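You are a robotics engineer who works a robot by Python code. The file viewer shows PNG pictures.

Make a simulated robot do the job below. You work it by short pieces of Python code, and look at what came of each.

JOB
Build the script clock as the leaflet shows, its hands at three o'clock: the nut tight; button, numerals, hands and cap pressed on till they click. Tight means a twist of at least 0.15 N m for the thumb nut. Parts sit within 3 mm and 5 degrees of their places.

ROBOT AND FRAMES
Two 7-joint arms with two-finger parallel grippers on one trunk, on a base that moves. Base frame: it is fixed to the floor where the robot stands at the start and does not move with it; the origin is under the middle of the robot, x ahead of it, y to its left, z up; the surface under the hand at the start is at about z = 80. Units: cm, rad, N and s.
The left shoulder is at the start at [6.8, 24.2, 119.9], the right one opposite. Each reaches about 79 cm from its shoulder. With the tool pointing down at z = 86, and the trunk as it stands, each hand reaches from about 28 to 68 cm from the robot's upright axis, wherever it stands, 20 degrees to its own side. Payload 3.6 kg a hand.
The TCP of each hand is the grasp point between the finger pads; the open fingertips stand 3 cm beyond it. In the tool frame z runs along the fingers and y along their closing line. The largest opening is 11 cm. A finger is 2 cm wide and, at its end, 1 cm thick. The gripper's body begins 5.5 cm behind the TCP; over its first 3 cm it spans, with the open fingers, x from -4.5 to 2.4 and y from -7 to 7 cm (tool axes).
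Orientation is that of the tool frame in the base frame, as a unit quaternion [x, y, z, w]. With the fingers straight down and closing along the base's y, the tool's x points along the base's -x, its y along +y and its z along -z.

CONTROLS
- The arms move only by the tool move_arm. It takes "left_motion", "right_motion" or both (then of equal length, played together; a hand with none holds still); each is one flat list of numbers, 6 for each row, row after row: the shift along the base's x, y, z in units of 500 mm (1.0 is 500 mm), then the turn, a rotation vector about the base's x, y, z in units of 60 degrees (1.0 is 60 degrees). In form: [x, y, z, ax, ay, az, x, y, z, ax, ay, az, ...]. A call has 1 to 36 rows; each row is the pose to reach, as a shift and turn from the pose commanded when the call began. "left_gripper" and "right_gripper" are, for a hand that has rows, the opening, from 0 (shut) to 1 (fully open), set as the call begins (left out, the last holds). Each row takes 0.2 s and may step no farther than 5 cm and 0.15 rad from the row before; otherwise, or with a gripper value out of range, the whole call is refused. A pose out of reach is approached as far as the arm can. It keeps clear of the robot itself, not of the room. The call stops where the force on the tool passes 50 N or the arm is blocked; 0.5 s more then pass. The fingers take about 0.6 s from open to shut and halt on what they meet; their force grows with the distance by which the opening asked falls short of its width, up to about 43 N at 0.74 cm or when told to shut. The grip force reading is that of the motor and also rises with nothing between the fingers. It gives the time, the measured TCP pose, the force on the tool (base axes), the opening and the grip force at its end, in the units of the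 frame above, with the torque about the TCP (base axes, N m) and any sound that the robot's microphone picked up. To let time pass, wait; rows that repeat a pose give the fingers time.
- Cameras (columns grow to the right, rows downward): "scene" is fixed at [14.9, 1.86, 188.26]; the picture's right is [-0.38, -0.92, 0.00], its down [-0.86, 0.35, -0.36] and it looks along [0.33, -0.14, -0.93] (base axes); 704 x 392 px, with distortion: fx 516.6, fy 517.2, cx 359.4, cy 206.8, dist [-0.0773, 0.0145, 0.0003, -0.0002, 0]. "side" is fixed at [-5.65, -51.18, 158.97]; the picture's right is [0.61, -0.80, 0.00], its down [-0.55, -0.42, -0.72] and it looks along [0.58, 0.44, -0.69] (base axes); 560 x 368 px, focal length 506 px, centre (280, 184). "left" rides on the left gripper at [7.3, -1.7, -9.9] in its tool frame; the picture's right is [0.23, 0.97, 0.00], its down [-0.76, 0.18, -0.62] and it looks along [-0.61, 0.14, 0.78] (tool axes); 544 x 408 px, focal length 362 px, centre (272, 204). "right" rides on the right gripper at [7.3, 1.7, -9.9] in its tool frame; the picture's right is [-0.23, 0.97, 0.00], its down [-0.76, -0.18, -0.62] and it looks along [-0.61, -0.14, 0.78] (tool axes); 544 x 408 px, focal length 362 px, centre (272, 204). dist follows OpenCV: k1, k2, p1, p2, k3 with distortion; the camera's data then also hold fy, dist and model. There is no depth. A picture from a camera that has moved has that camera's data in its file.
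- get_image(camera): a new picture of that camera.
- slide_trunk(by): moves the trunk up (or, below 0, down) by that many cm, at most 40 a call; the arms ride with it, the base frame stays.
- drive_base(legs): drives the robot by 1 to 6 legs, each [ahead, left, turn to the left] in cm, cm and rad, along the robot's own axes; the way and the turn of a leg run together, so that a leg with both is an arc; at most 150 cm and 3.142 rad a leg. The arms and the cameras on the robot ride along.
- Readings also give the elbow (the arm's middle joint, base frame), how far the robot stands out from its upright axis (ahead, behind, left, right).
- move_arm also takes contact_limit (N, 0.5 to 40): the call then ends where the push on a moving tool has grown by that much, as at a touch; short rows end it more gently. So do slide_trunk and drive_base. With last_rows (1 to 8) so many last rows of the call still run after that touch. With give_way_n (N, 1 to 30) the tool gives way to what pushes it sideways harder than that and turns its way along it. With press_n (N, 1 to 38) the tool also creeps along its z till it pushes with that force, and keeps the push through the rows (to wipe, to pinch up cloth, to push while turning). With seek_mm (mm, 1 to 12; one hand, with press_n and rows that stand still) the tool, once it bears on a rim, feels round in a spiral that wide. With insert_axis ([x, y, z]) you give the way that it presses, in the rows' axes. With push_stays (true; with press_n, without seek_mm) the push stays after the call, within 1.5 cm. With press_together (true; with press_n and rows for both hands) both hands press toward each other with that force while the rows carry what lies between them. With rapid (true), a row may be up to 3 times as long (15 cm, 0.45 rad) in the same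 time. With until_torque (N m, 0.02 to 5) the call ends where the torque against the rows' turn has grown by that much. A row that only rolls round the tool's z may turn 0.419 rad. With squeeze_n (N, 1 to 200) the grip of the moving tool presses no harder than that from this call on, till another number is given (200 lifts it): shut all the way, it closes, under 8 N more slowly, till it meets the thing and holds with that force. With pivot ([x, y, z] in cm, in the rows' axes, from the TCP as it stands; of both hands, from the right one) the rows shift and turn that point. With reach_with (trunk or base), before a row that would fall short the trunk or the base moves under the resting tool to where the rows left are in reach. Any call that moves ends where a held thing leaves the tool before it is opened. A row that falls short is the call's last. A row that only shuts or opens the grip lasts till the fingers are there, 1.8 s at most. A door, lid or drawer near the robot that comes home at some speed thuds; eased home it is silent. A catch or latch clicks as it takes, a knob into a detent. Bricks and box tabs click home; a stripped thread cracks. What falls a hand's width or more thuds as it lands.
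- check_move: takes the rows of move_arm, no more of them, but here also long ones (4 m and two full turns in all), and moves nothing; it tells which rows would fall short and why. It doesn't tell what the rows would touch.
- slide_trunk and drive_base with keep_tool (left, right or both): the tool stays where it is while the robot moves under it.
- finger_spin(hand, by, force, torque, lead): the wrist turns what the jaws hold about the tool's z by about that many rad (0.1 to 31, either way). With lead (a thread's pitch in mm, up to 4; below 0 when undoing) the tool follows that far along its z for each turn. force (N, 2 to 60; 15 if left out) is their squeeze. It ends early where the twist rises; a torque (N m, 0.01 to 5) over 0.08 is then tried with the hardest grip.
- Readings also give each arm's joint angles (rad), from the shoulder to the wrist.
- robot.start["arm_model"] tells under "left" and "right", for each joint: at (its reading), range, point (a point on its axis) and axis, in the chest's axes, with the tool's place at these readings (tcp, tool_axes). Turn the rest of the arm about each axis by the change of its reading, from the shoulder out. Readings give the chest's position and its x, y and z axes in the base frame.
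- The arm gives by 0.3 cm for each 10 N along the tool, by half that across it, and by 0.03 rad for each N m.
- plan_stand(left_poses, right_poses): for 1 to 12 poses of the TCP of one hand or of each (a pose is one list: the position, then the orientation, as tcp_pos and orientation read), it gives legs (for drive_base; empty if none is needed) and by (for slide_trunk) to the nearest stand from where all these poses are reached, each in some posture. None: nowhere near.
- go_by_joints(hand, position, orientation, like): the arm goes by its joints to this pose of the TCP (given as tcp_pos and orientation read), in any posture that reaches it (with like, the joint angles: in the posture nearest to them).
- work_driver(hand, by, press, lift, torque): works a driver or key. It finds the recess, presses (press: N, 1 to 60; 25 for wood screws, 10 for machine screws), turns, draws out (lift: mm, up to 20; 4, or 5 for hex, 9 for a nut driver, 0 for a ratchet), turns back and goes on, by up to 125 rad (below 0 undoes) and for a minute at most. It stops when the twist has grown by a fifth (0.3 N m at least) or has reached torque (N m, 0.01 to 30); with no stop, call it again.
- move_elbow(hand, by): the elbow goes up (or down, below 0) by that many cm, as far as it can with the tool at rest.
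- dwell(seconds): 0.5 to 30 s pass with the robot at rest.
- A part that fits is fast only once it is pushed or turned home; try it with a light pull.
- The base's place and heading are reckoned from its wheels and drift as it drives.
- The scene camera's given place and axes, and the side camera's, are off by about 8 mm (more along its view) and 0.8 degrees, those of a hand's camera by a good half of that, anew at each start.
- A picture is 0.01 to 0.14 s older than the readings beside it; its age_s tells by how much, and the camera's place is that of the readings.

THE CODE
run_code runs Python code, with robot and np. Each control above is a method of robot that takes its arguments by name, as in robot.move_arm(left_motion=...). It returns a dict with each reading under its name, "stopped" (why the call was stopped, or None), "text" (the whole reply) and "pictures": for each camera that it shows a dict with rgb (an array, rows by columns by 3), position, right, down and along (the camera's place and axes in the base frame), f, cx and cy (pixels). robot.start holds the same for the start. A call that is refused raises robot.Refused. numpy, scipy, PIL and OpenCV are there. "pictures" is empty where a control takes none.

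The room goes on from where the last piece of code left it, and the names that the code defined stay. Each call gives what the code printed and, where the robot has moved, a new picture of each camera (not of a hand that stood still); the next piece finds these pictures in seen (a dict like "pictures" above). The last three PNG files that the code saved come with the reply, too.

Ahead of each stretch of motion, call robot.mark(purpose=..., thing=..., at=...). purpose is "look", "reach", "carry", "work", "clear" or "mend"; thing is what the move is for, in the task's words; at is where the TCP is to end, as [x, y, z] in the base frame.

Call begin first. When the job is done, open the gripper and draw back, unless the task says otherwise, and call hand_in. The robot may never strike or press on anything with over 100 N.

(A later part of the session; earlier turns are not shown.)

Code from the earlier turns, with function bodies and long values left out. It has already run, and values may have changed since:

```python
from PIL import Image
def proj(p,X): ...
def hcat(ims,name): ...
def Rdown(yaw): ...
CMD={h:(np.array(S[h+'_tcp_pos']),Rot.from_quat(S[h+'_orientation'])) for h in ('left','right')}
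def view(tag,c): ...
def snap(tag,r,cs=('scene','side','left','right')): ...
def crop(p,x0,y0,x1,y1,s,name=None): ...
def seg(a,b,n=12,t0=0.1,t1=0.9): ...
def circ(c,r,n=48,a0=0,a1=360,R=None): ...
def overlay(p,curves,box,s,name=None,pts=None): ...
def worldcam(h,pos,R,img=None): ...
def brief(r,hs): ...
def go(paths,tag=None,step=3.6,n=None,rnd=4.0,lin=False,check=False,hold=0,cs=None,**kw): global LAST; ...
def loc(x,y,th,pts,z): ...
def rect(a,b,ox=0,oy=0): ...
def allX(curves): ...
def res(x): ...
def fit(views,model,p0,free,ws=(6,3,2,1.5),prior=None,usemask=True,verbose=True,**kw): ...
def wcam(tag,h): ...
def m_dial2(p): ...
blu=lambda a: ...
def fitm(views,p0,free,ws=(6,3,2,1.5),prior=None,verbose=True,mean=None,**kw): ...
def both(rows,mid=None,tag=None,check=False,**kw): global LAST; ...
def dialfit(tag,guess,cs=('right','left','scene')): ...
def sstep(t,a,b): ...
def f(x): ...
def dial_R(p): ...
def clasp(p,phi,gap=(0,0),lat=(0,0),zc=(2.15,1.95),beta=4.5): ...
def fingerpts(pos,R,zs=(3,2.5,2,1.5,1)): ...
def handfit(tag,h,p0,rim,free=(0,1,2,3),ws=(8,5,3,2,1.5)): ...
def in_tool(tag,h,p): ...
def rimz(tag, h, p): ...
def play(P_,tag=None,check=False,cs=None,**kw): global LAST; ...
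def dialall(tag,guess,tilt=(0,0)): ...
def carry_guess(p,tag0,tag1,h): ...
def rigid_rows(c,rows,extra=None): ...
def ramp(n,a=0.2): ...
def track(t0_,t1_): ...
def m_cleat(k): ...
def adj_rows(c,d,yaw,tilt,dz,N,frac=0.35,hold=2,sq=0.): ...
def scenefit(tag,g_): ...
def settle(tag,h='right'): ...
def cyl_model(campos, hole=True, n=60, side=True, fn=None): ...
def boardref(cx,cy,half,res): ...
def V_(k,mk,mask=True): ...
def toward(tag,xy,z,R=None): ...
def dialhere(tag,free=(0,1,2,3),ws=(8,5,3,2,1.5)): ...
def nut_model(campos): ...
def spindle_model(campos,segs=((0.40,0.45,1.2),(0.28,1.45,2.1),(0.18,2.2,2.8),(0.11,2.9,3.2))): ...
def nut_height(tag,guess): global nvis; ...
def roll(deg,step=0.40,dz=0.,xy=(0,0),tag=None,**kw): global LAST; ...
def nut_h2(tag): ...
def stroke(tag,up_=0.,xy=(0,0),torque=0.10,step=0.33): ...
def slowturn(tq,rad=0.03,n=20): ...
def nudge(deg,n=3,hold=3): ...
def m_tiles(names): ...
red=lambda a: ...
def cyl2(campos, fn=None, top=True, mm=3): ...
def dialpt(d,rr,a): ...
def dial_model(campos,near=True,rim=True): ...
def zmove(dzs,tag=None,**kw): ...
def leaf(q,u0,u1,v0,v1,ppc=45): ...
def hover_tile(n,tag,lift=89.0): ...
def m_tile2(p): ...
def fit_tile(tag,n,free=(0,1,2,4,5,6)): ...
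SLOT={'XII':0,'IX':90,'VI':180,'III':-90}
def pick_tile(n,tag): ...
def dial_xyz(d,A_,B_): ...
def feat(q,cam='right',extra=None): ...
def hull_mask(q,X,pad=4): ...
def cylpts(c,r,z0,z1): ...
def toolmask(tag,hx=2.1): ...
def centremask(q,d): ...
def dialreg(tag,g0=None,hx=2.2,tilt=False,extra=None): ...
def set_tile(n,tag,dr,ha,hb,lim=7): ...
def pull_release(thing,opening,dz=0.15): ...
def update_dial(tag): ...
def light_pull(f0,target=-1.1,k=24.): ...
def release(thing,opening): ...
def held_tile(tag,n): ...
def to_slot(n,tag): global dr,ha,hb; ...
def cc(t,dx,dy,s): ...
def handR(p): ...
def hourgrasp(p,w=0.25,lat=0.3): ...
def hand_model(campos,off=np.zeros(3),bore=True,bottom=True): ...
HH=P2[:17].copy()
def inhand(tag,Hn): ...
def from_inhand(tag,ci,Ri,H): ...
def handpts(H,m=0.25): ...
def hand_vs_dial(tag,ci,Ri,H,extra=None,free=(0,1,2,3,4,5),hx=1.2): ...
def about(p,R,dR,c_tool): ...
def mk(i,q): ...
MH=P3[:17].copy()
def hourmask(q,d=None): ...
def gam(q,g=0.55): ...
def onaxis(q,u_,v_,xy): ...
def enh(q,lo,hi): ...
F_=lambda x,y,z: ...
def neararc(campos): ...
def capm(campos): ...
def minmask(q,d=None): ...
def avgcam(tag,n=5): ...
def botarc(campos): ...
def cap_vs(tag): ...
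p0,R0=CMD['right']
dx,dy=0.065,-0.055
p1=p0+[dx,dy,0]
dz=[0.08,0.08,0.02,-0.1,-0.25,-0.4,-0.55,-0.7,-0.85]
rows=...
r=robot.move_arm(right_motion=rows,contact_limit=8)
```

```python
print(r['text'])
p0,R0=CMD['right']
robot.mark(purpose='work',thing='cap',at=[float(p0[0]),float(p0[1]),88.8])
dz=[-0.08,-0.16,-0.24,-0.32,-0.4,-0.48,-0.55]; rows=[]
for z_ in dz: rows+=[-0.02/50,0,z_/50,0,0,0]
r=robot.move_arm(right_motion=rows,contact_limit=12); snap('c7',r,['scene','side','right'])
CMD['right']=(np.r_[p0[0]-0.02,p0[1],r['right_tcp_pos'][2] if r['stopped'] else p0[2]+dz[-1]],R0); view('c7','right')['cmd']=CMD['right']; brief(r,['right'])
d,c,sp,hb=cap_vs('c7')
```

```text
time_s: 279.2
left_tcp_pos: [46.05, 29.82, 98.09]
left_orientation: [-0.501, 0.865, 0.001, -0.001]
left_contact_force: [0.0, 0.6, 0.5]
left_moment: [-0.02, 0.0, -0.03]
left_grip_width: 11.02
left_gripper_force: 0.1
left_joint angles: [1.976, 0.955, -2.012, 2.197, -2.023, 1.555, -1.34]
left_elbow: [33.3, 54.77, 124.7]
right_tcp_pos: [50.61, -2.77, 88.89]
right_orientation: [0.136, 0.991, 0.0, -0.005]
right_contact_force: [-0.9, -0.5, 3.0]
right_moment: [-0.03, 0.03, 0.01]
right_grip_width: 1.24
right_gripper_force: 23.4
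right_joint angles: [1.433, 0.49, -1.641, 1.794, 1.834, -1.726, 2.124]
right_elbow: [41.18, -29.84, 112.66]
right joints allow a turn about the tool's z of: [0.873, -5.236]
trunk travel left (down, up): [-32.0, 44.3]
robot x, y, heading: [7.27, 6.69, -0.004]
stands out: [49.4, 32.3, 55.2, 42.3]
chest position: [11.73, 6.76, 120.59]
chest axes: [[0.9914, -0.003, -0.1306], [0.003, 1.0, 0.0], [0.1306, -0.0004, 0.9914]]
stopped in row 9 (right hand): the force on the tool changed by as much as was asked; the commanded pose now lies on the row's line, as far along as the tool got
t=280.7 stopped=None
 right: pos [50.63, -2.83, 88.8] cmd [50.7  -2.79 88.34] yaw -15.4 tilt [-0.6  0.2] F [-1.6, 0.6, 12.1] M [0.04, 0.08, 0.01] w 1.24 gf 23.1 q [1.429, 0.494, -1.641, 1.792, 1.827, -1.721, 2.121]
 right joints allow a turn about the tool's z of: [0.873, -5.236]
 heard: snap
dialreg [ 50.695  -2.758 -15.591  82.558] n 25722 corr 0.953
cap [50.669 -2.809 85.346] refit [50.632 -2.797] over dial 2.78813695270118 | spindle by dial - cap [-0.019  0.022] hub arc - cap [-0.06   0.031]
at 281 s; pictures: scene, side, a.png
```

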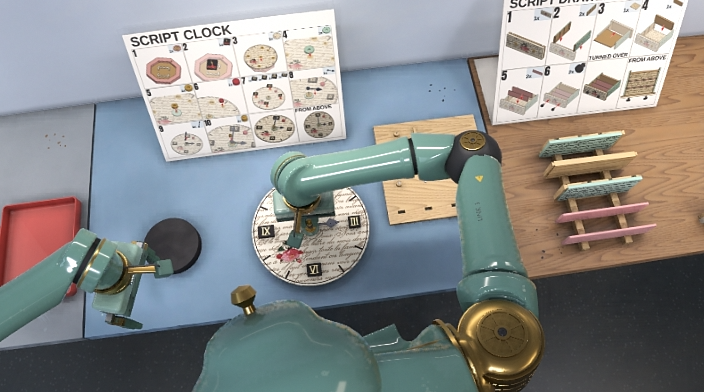

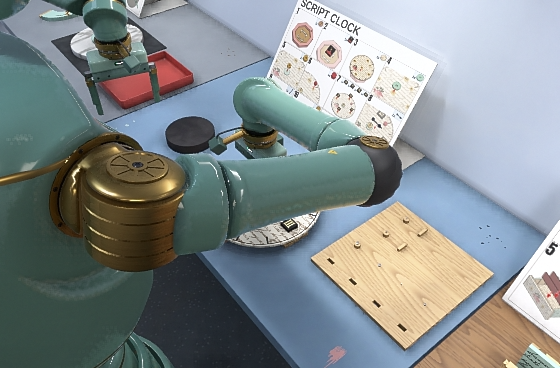

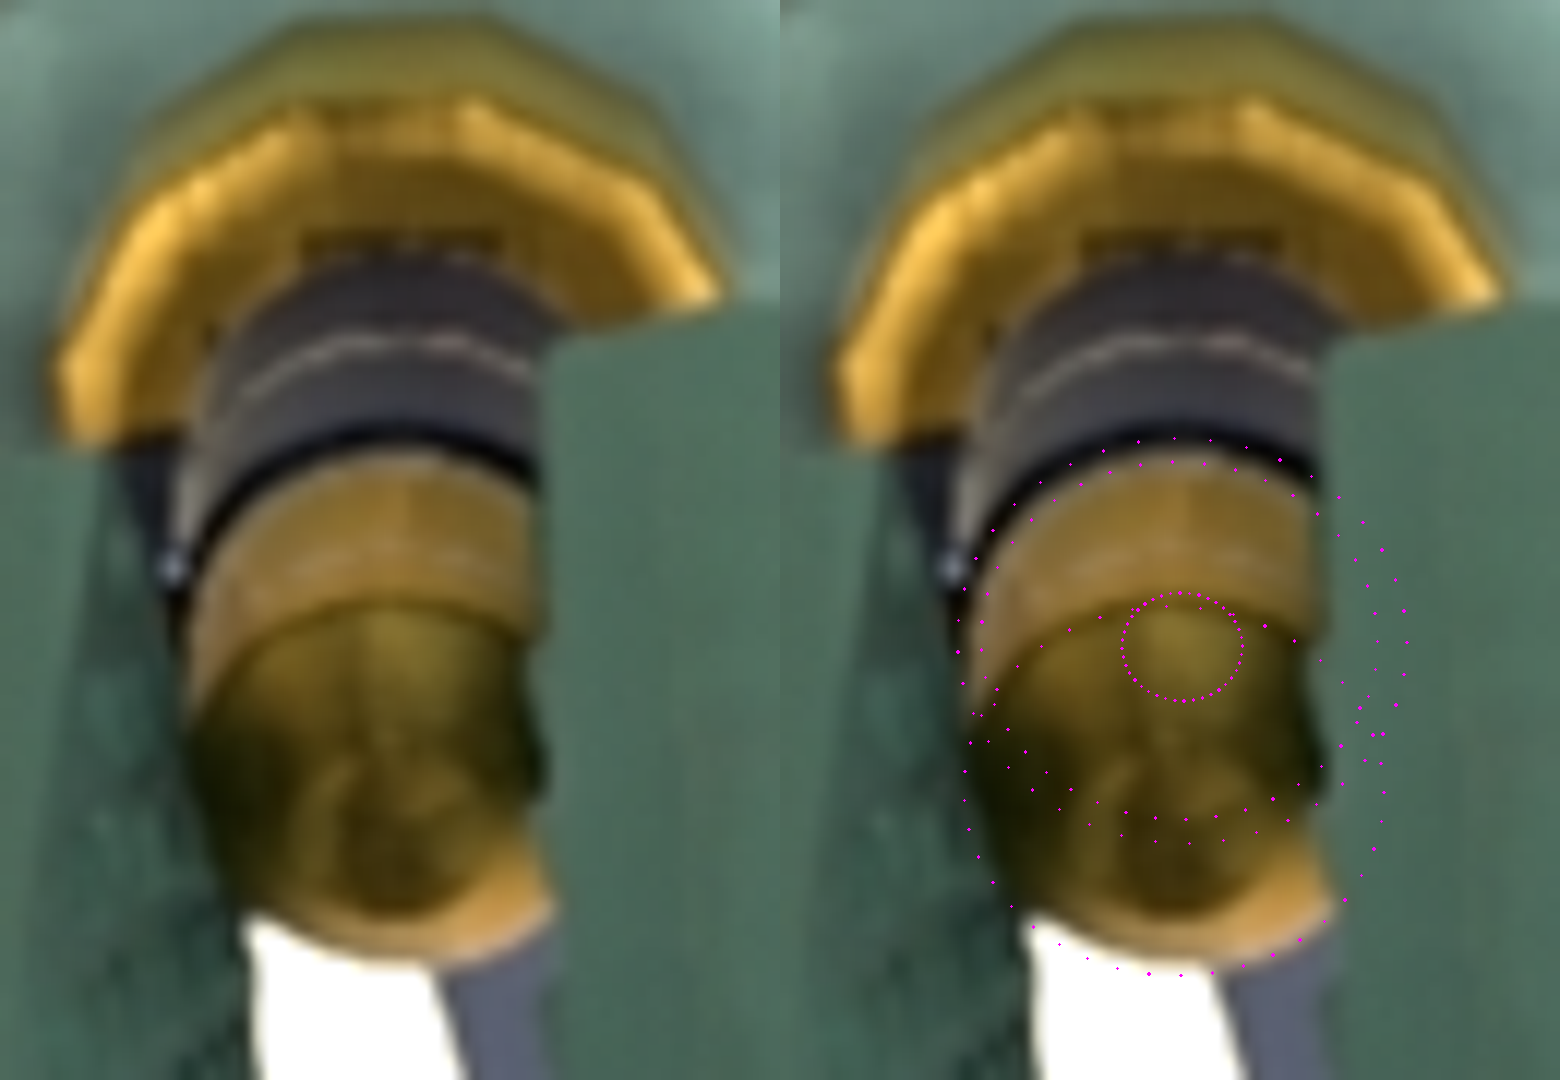

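```python
ok=light_pull(r['right_contact_force'][2],k=34.); print('held',ok)
```

```text
dz 0.326 F [-0.9, -0.7, 3.8] []
dz 0.144 F [-2.3, -0.7, 2.9] []
dz 0.118 F [-1.4, 0.4, -0.6] []
held False
at 284 s; pictures: scene, side
```

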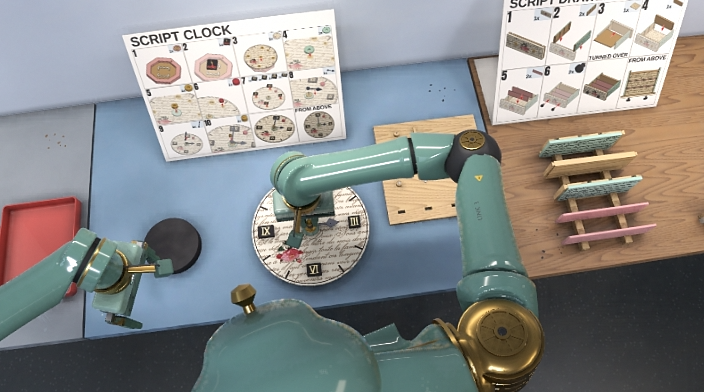

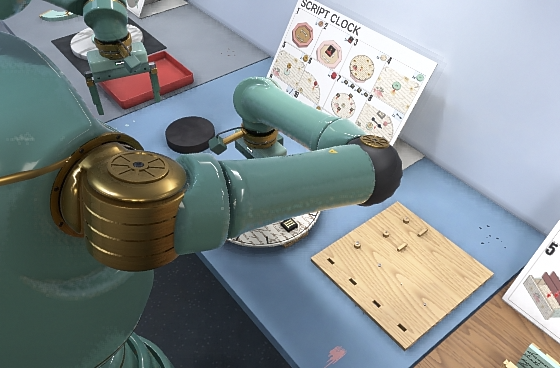

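```python
r=zmove([0.02,0.035,0.035,0.035,0.035,0.035],'c8')
print([l for l in r['text'].split('\n') if 'heard' in l or 'mean' in l])
a=crop(enh(wcam('c7','right'),0,150),235,85,300,175,10); qq=dict(wcam('c7','right')); qq['rgb']=robot.get_image(camera='right')['pictures']['right']['rgb']
hcat([a,crop(enh(qq,0,150),235,85,300,175,10)],'a.png')
```

```text
t=285.3 stopped=None
 right: pos [50.67, -2.77, 88.8] cmd [50.7  -2.79 88.96] yaw -15.4 tilt [-0.7  0.1] F [-1.6, -0.8, -2.7] M [0.03, 0.05, 0.01] w 1.24 gf 23.1 q [1.433, 0.49, -1.642, 1.794, 1.834, -1.724, 2.124]
 right joints allow a turn about the tool's z of: [0.873, -5.236]
['left_mean force: [-0.07, 0.21, -0.03]', 'right_mean force: [-0.98, 0.29, -3.26]']
at 285 s; pictures: scene, side, a.png
```

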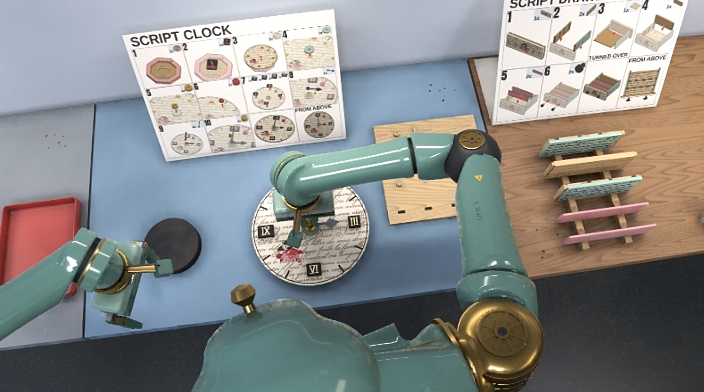

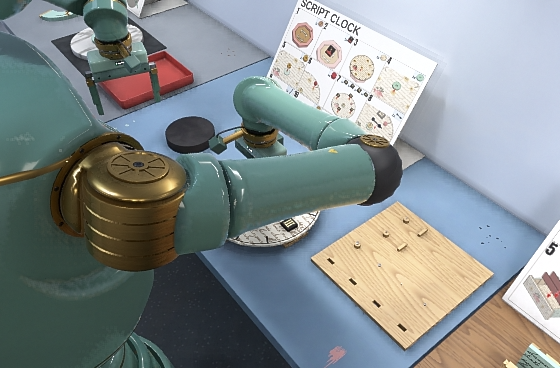

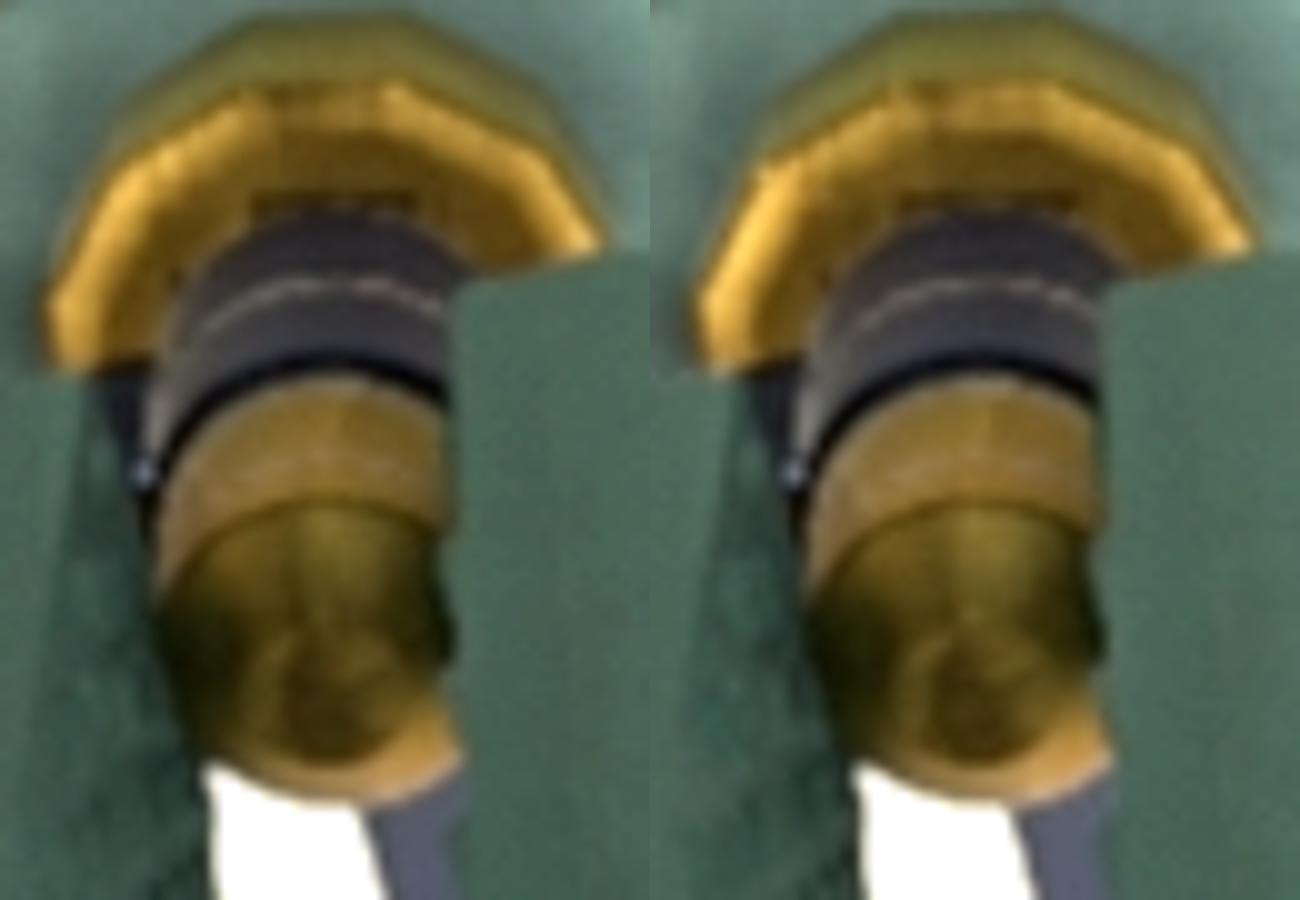

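```python
Rf=Rdown(0); best=None
for pf in [(44,-12,106),(43,-10,108),(45,-8,108),(44,-9,110)]:
    qq=worldcam('right',np.array(pf,float),Rf,None); uv=proj(qq,circ((50.7,-2.78,82.5),12.5,36)[0]); print(pf,uv.min(0).round(),uv.max(0).round())
release('cap',0.3)
p0,R0=CMD['right']; pf=np.array([43.,-10.,108.])
robot.mark(purpose='clear',thing='cap',at=[float(v) for v in pf])
r=go({'right':[((p0[0],p0[1],95.0),R0),(pf,Rf)]},'z1',rnd=3.0,check=True,right_gripper=1.0)
print([l for l in r['text'].split('\n') if 'heard' in l])
```

```text
(44, -12, 106) [ 250. -112.] [546. 188.]
(43, -10, 108) [233. -85.] [505. 188.]
(45, -8, 108) [ 206. -112.] [484. 177.]
(44, -9, 110) [222. -97.] [484. 173.]
released w 3.29 []
t=288.3 stopped=None
 right: pos [43.03, -9.88, 108.07] cmd [ 43. -10. 108.] yaw 0.0 tilt [-0.5 -0.1] F [0.0, -0.6, 0.3] M [0.0, 0.0, 0.03] w 11.02 gf 0.0 q [1.895, 0.808, -1.546, 2.251, 2.436, -1.979, 2.098]
 right joints allow a turn about the tool's z of: [1.571, -5.585]
[]
at 288 s; pictures: scene, right, side
```

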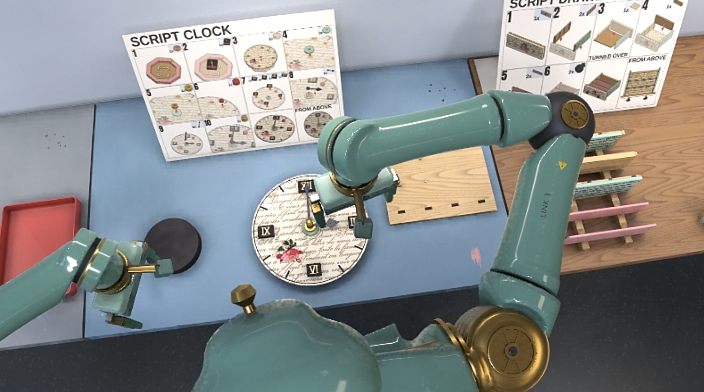

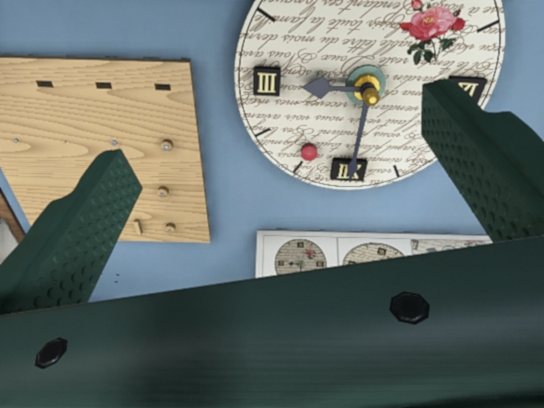

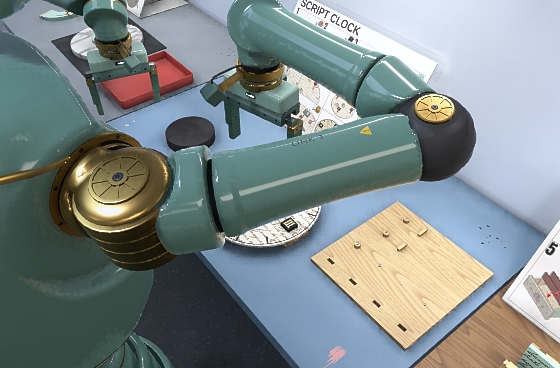

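```python
q=avgcam('z1'); q['rgb']=q['rgb'].astype(np.uint8)
d=dialreg('z1',hx=0,extra=hourmask(q)|minmask(q)); sp=d[:2]+[-0.03,-0.03]
def blade(p_): 
    m=hand_model(q['position'],bore=False,bottom=False); return m(p_)[2:]
Hh=HH.copy(); Hh[:6]=[*sp,d[3]+2.1,d[2]-90,0,0]; Mh=MH.copy(); Mh[:6]=[*sp,d[3]+2.85,d[2],0,0]
Hh=fit([(q,'right')],blade,Hh,[3],ws=(3,2,1.5),verbose=False); Mh=fit([(q,'right')],blade,Mh,[3],ws=(3,2,1.5),verbose=False)
print('hour off III',Hh[3]-(d[2]-90),'minute off XII',Mh[3]-d[2])
cs=[allX(blade(Hh)),allX(blade(Mh))]+[np.concatenate([seg(V_[i],V_[(i+1)%4],8,0,1)[0] for i in range(4)]) for V_ in [loc(*dialpt(d,9.365,SLOT[n]),d[2],rect(1.295,1.683),d[3]+0.72) for n in SLOT]]
overlay(q,cs,(225,0,515,200),5,'a.png')
s0=view('start','scene')['p']; s1=seen['scene']; e0=view('start','side')['p']; e1=seen['side']
W=Image.new('RGB',(1264,784))
W.paste(Image.fromarray(s0['rgb']),(0,0)); W.paste(Image.fromarray(s1['rgb']),(0,392)); W.paste(Image.fromarray(e0['rgb']),(704,0)); W.paste(Image.fromarray(e1['rgb']),(704,392)); W.save('b.png')
sc1=view('c1','scene')['p']
hcat([crop(sc1,245,165,375,295,6),crop(sc1,250,103,342,150,10)],'c.png')
```

```text
dialreg [ 50.706  -2.739 -15.592  82.518] n 39106 corr 0.81
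hour off III -0.09986425400417431 minute off XII -0.7132666343592753
at 288 s; pictures: a.png, b.png, c.png
```

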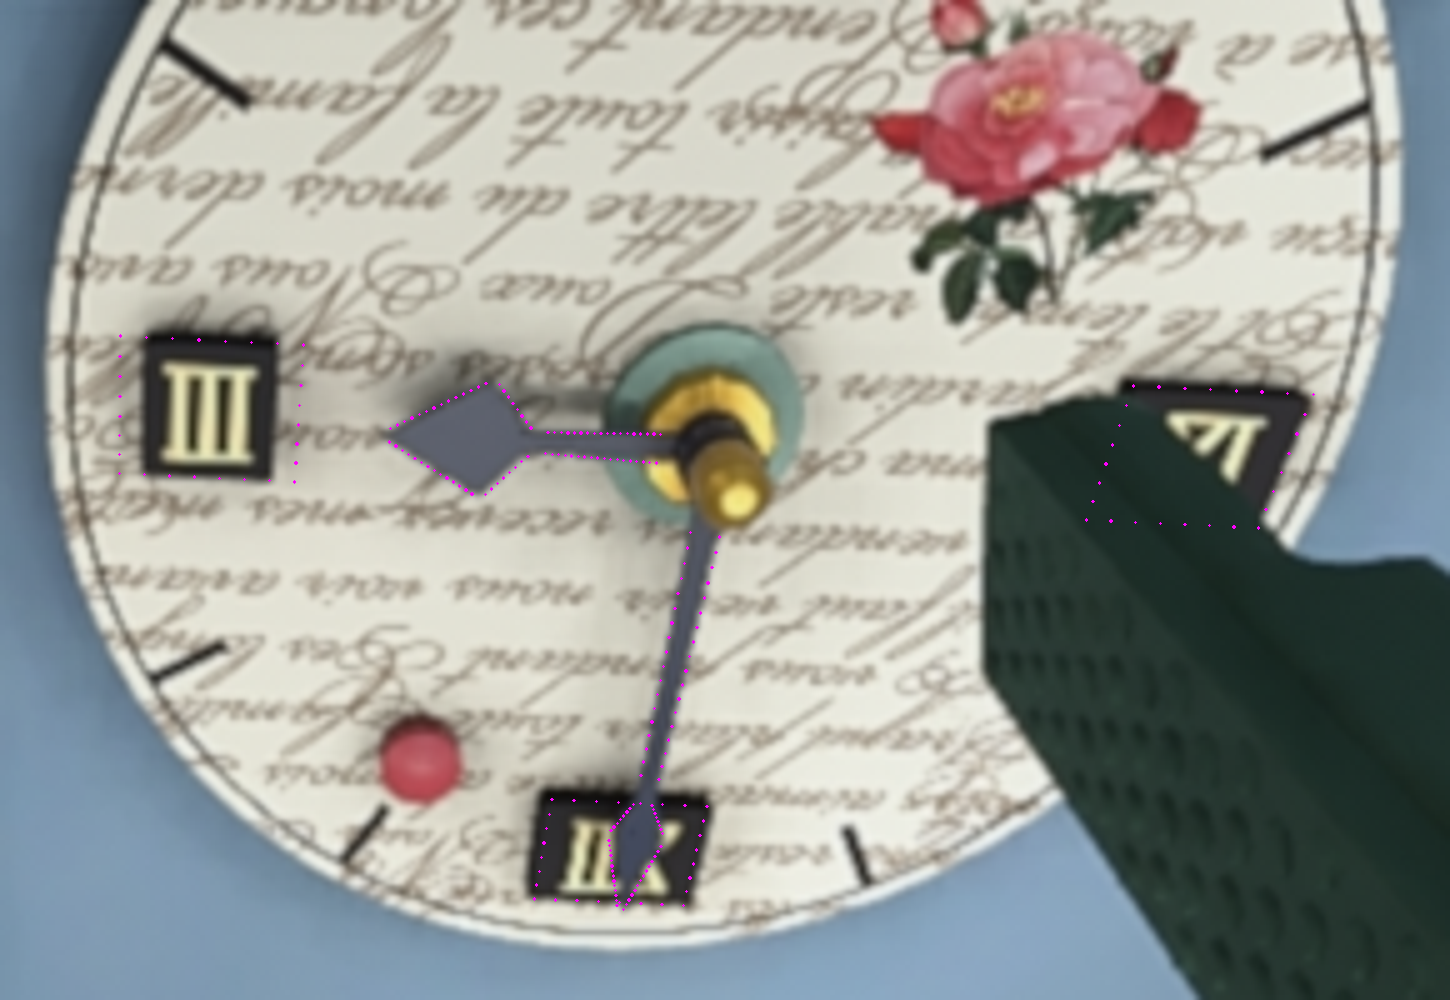

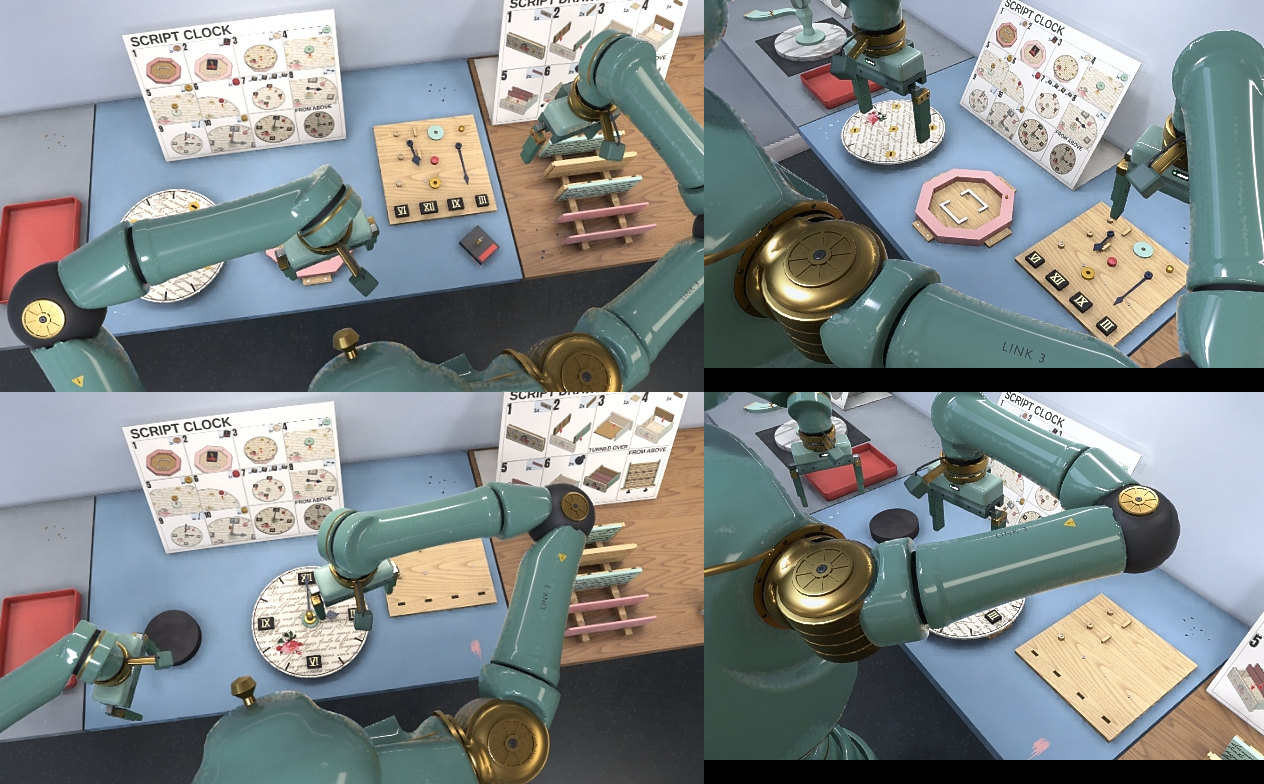

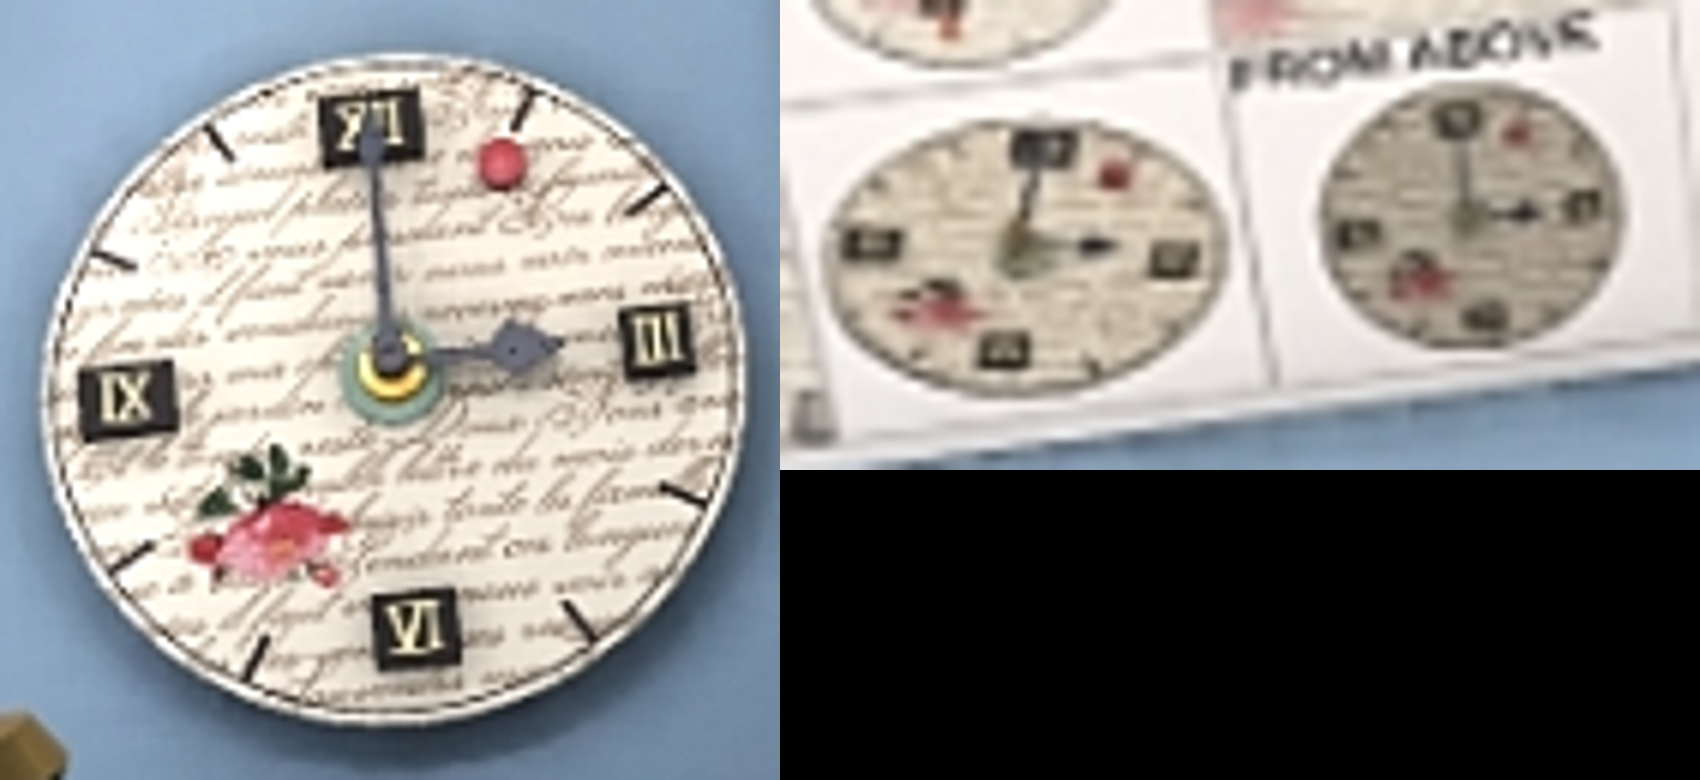

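Request:
hand_in()

```text
Handed in.
```

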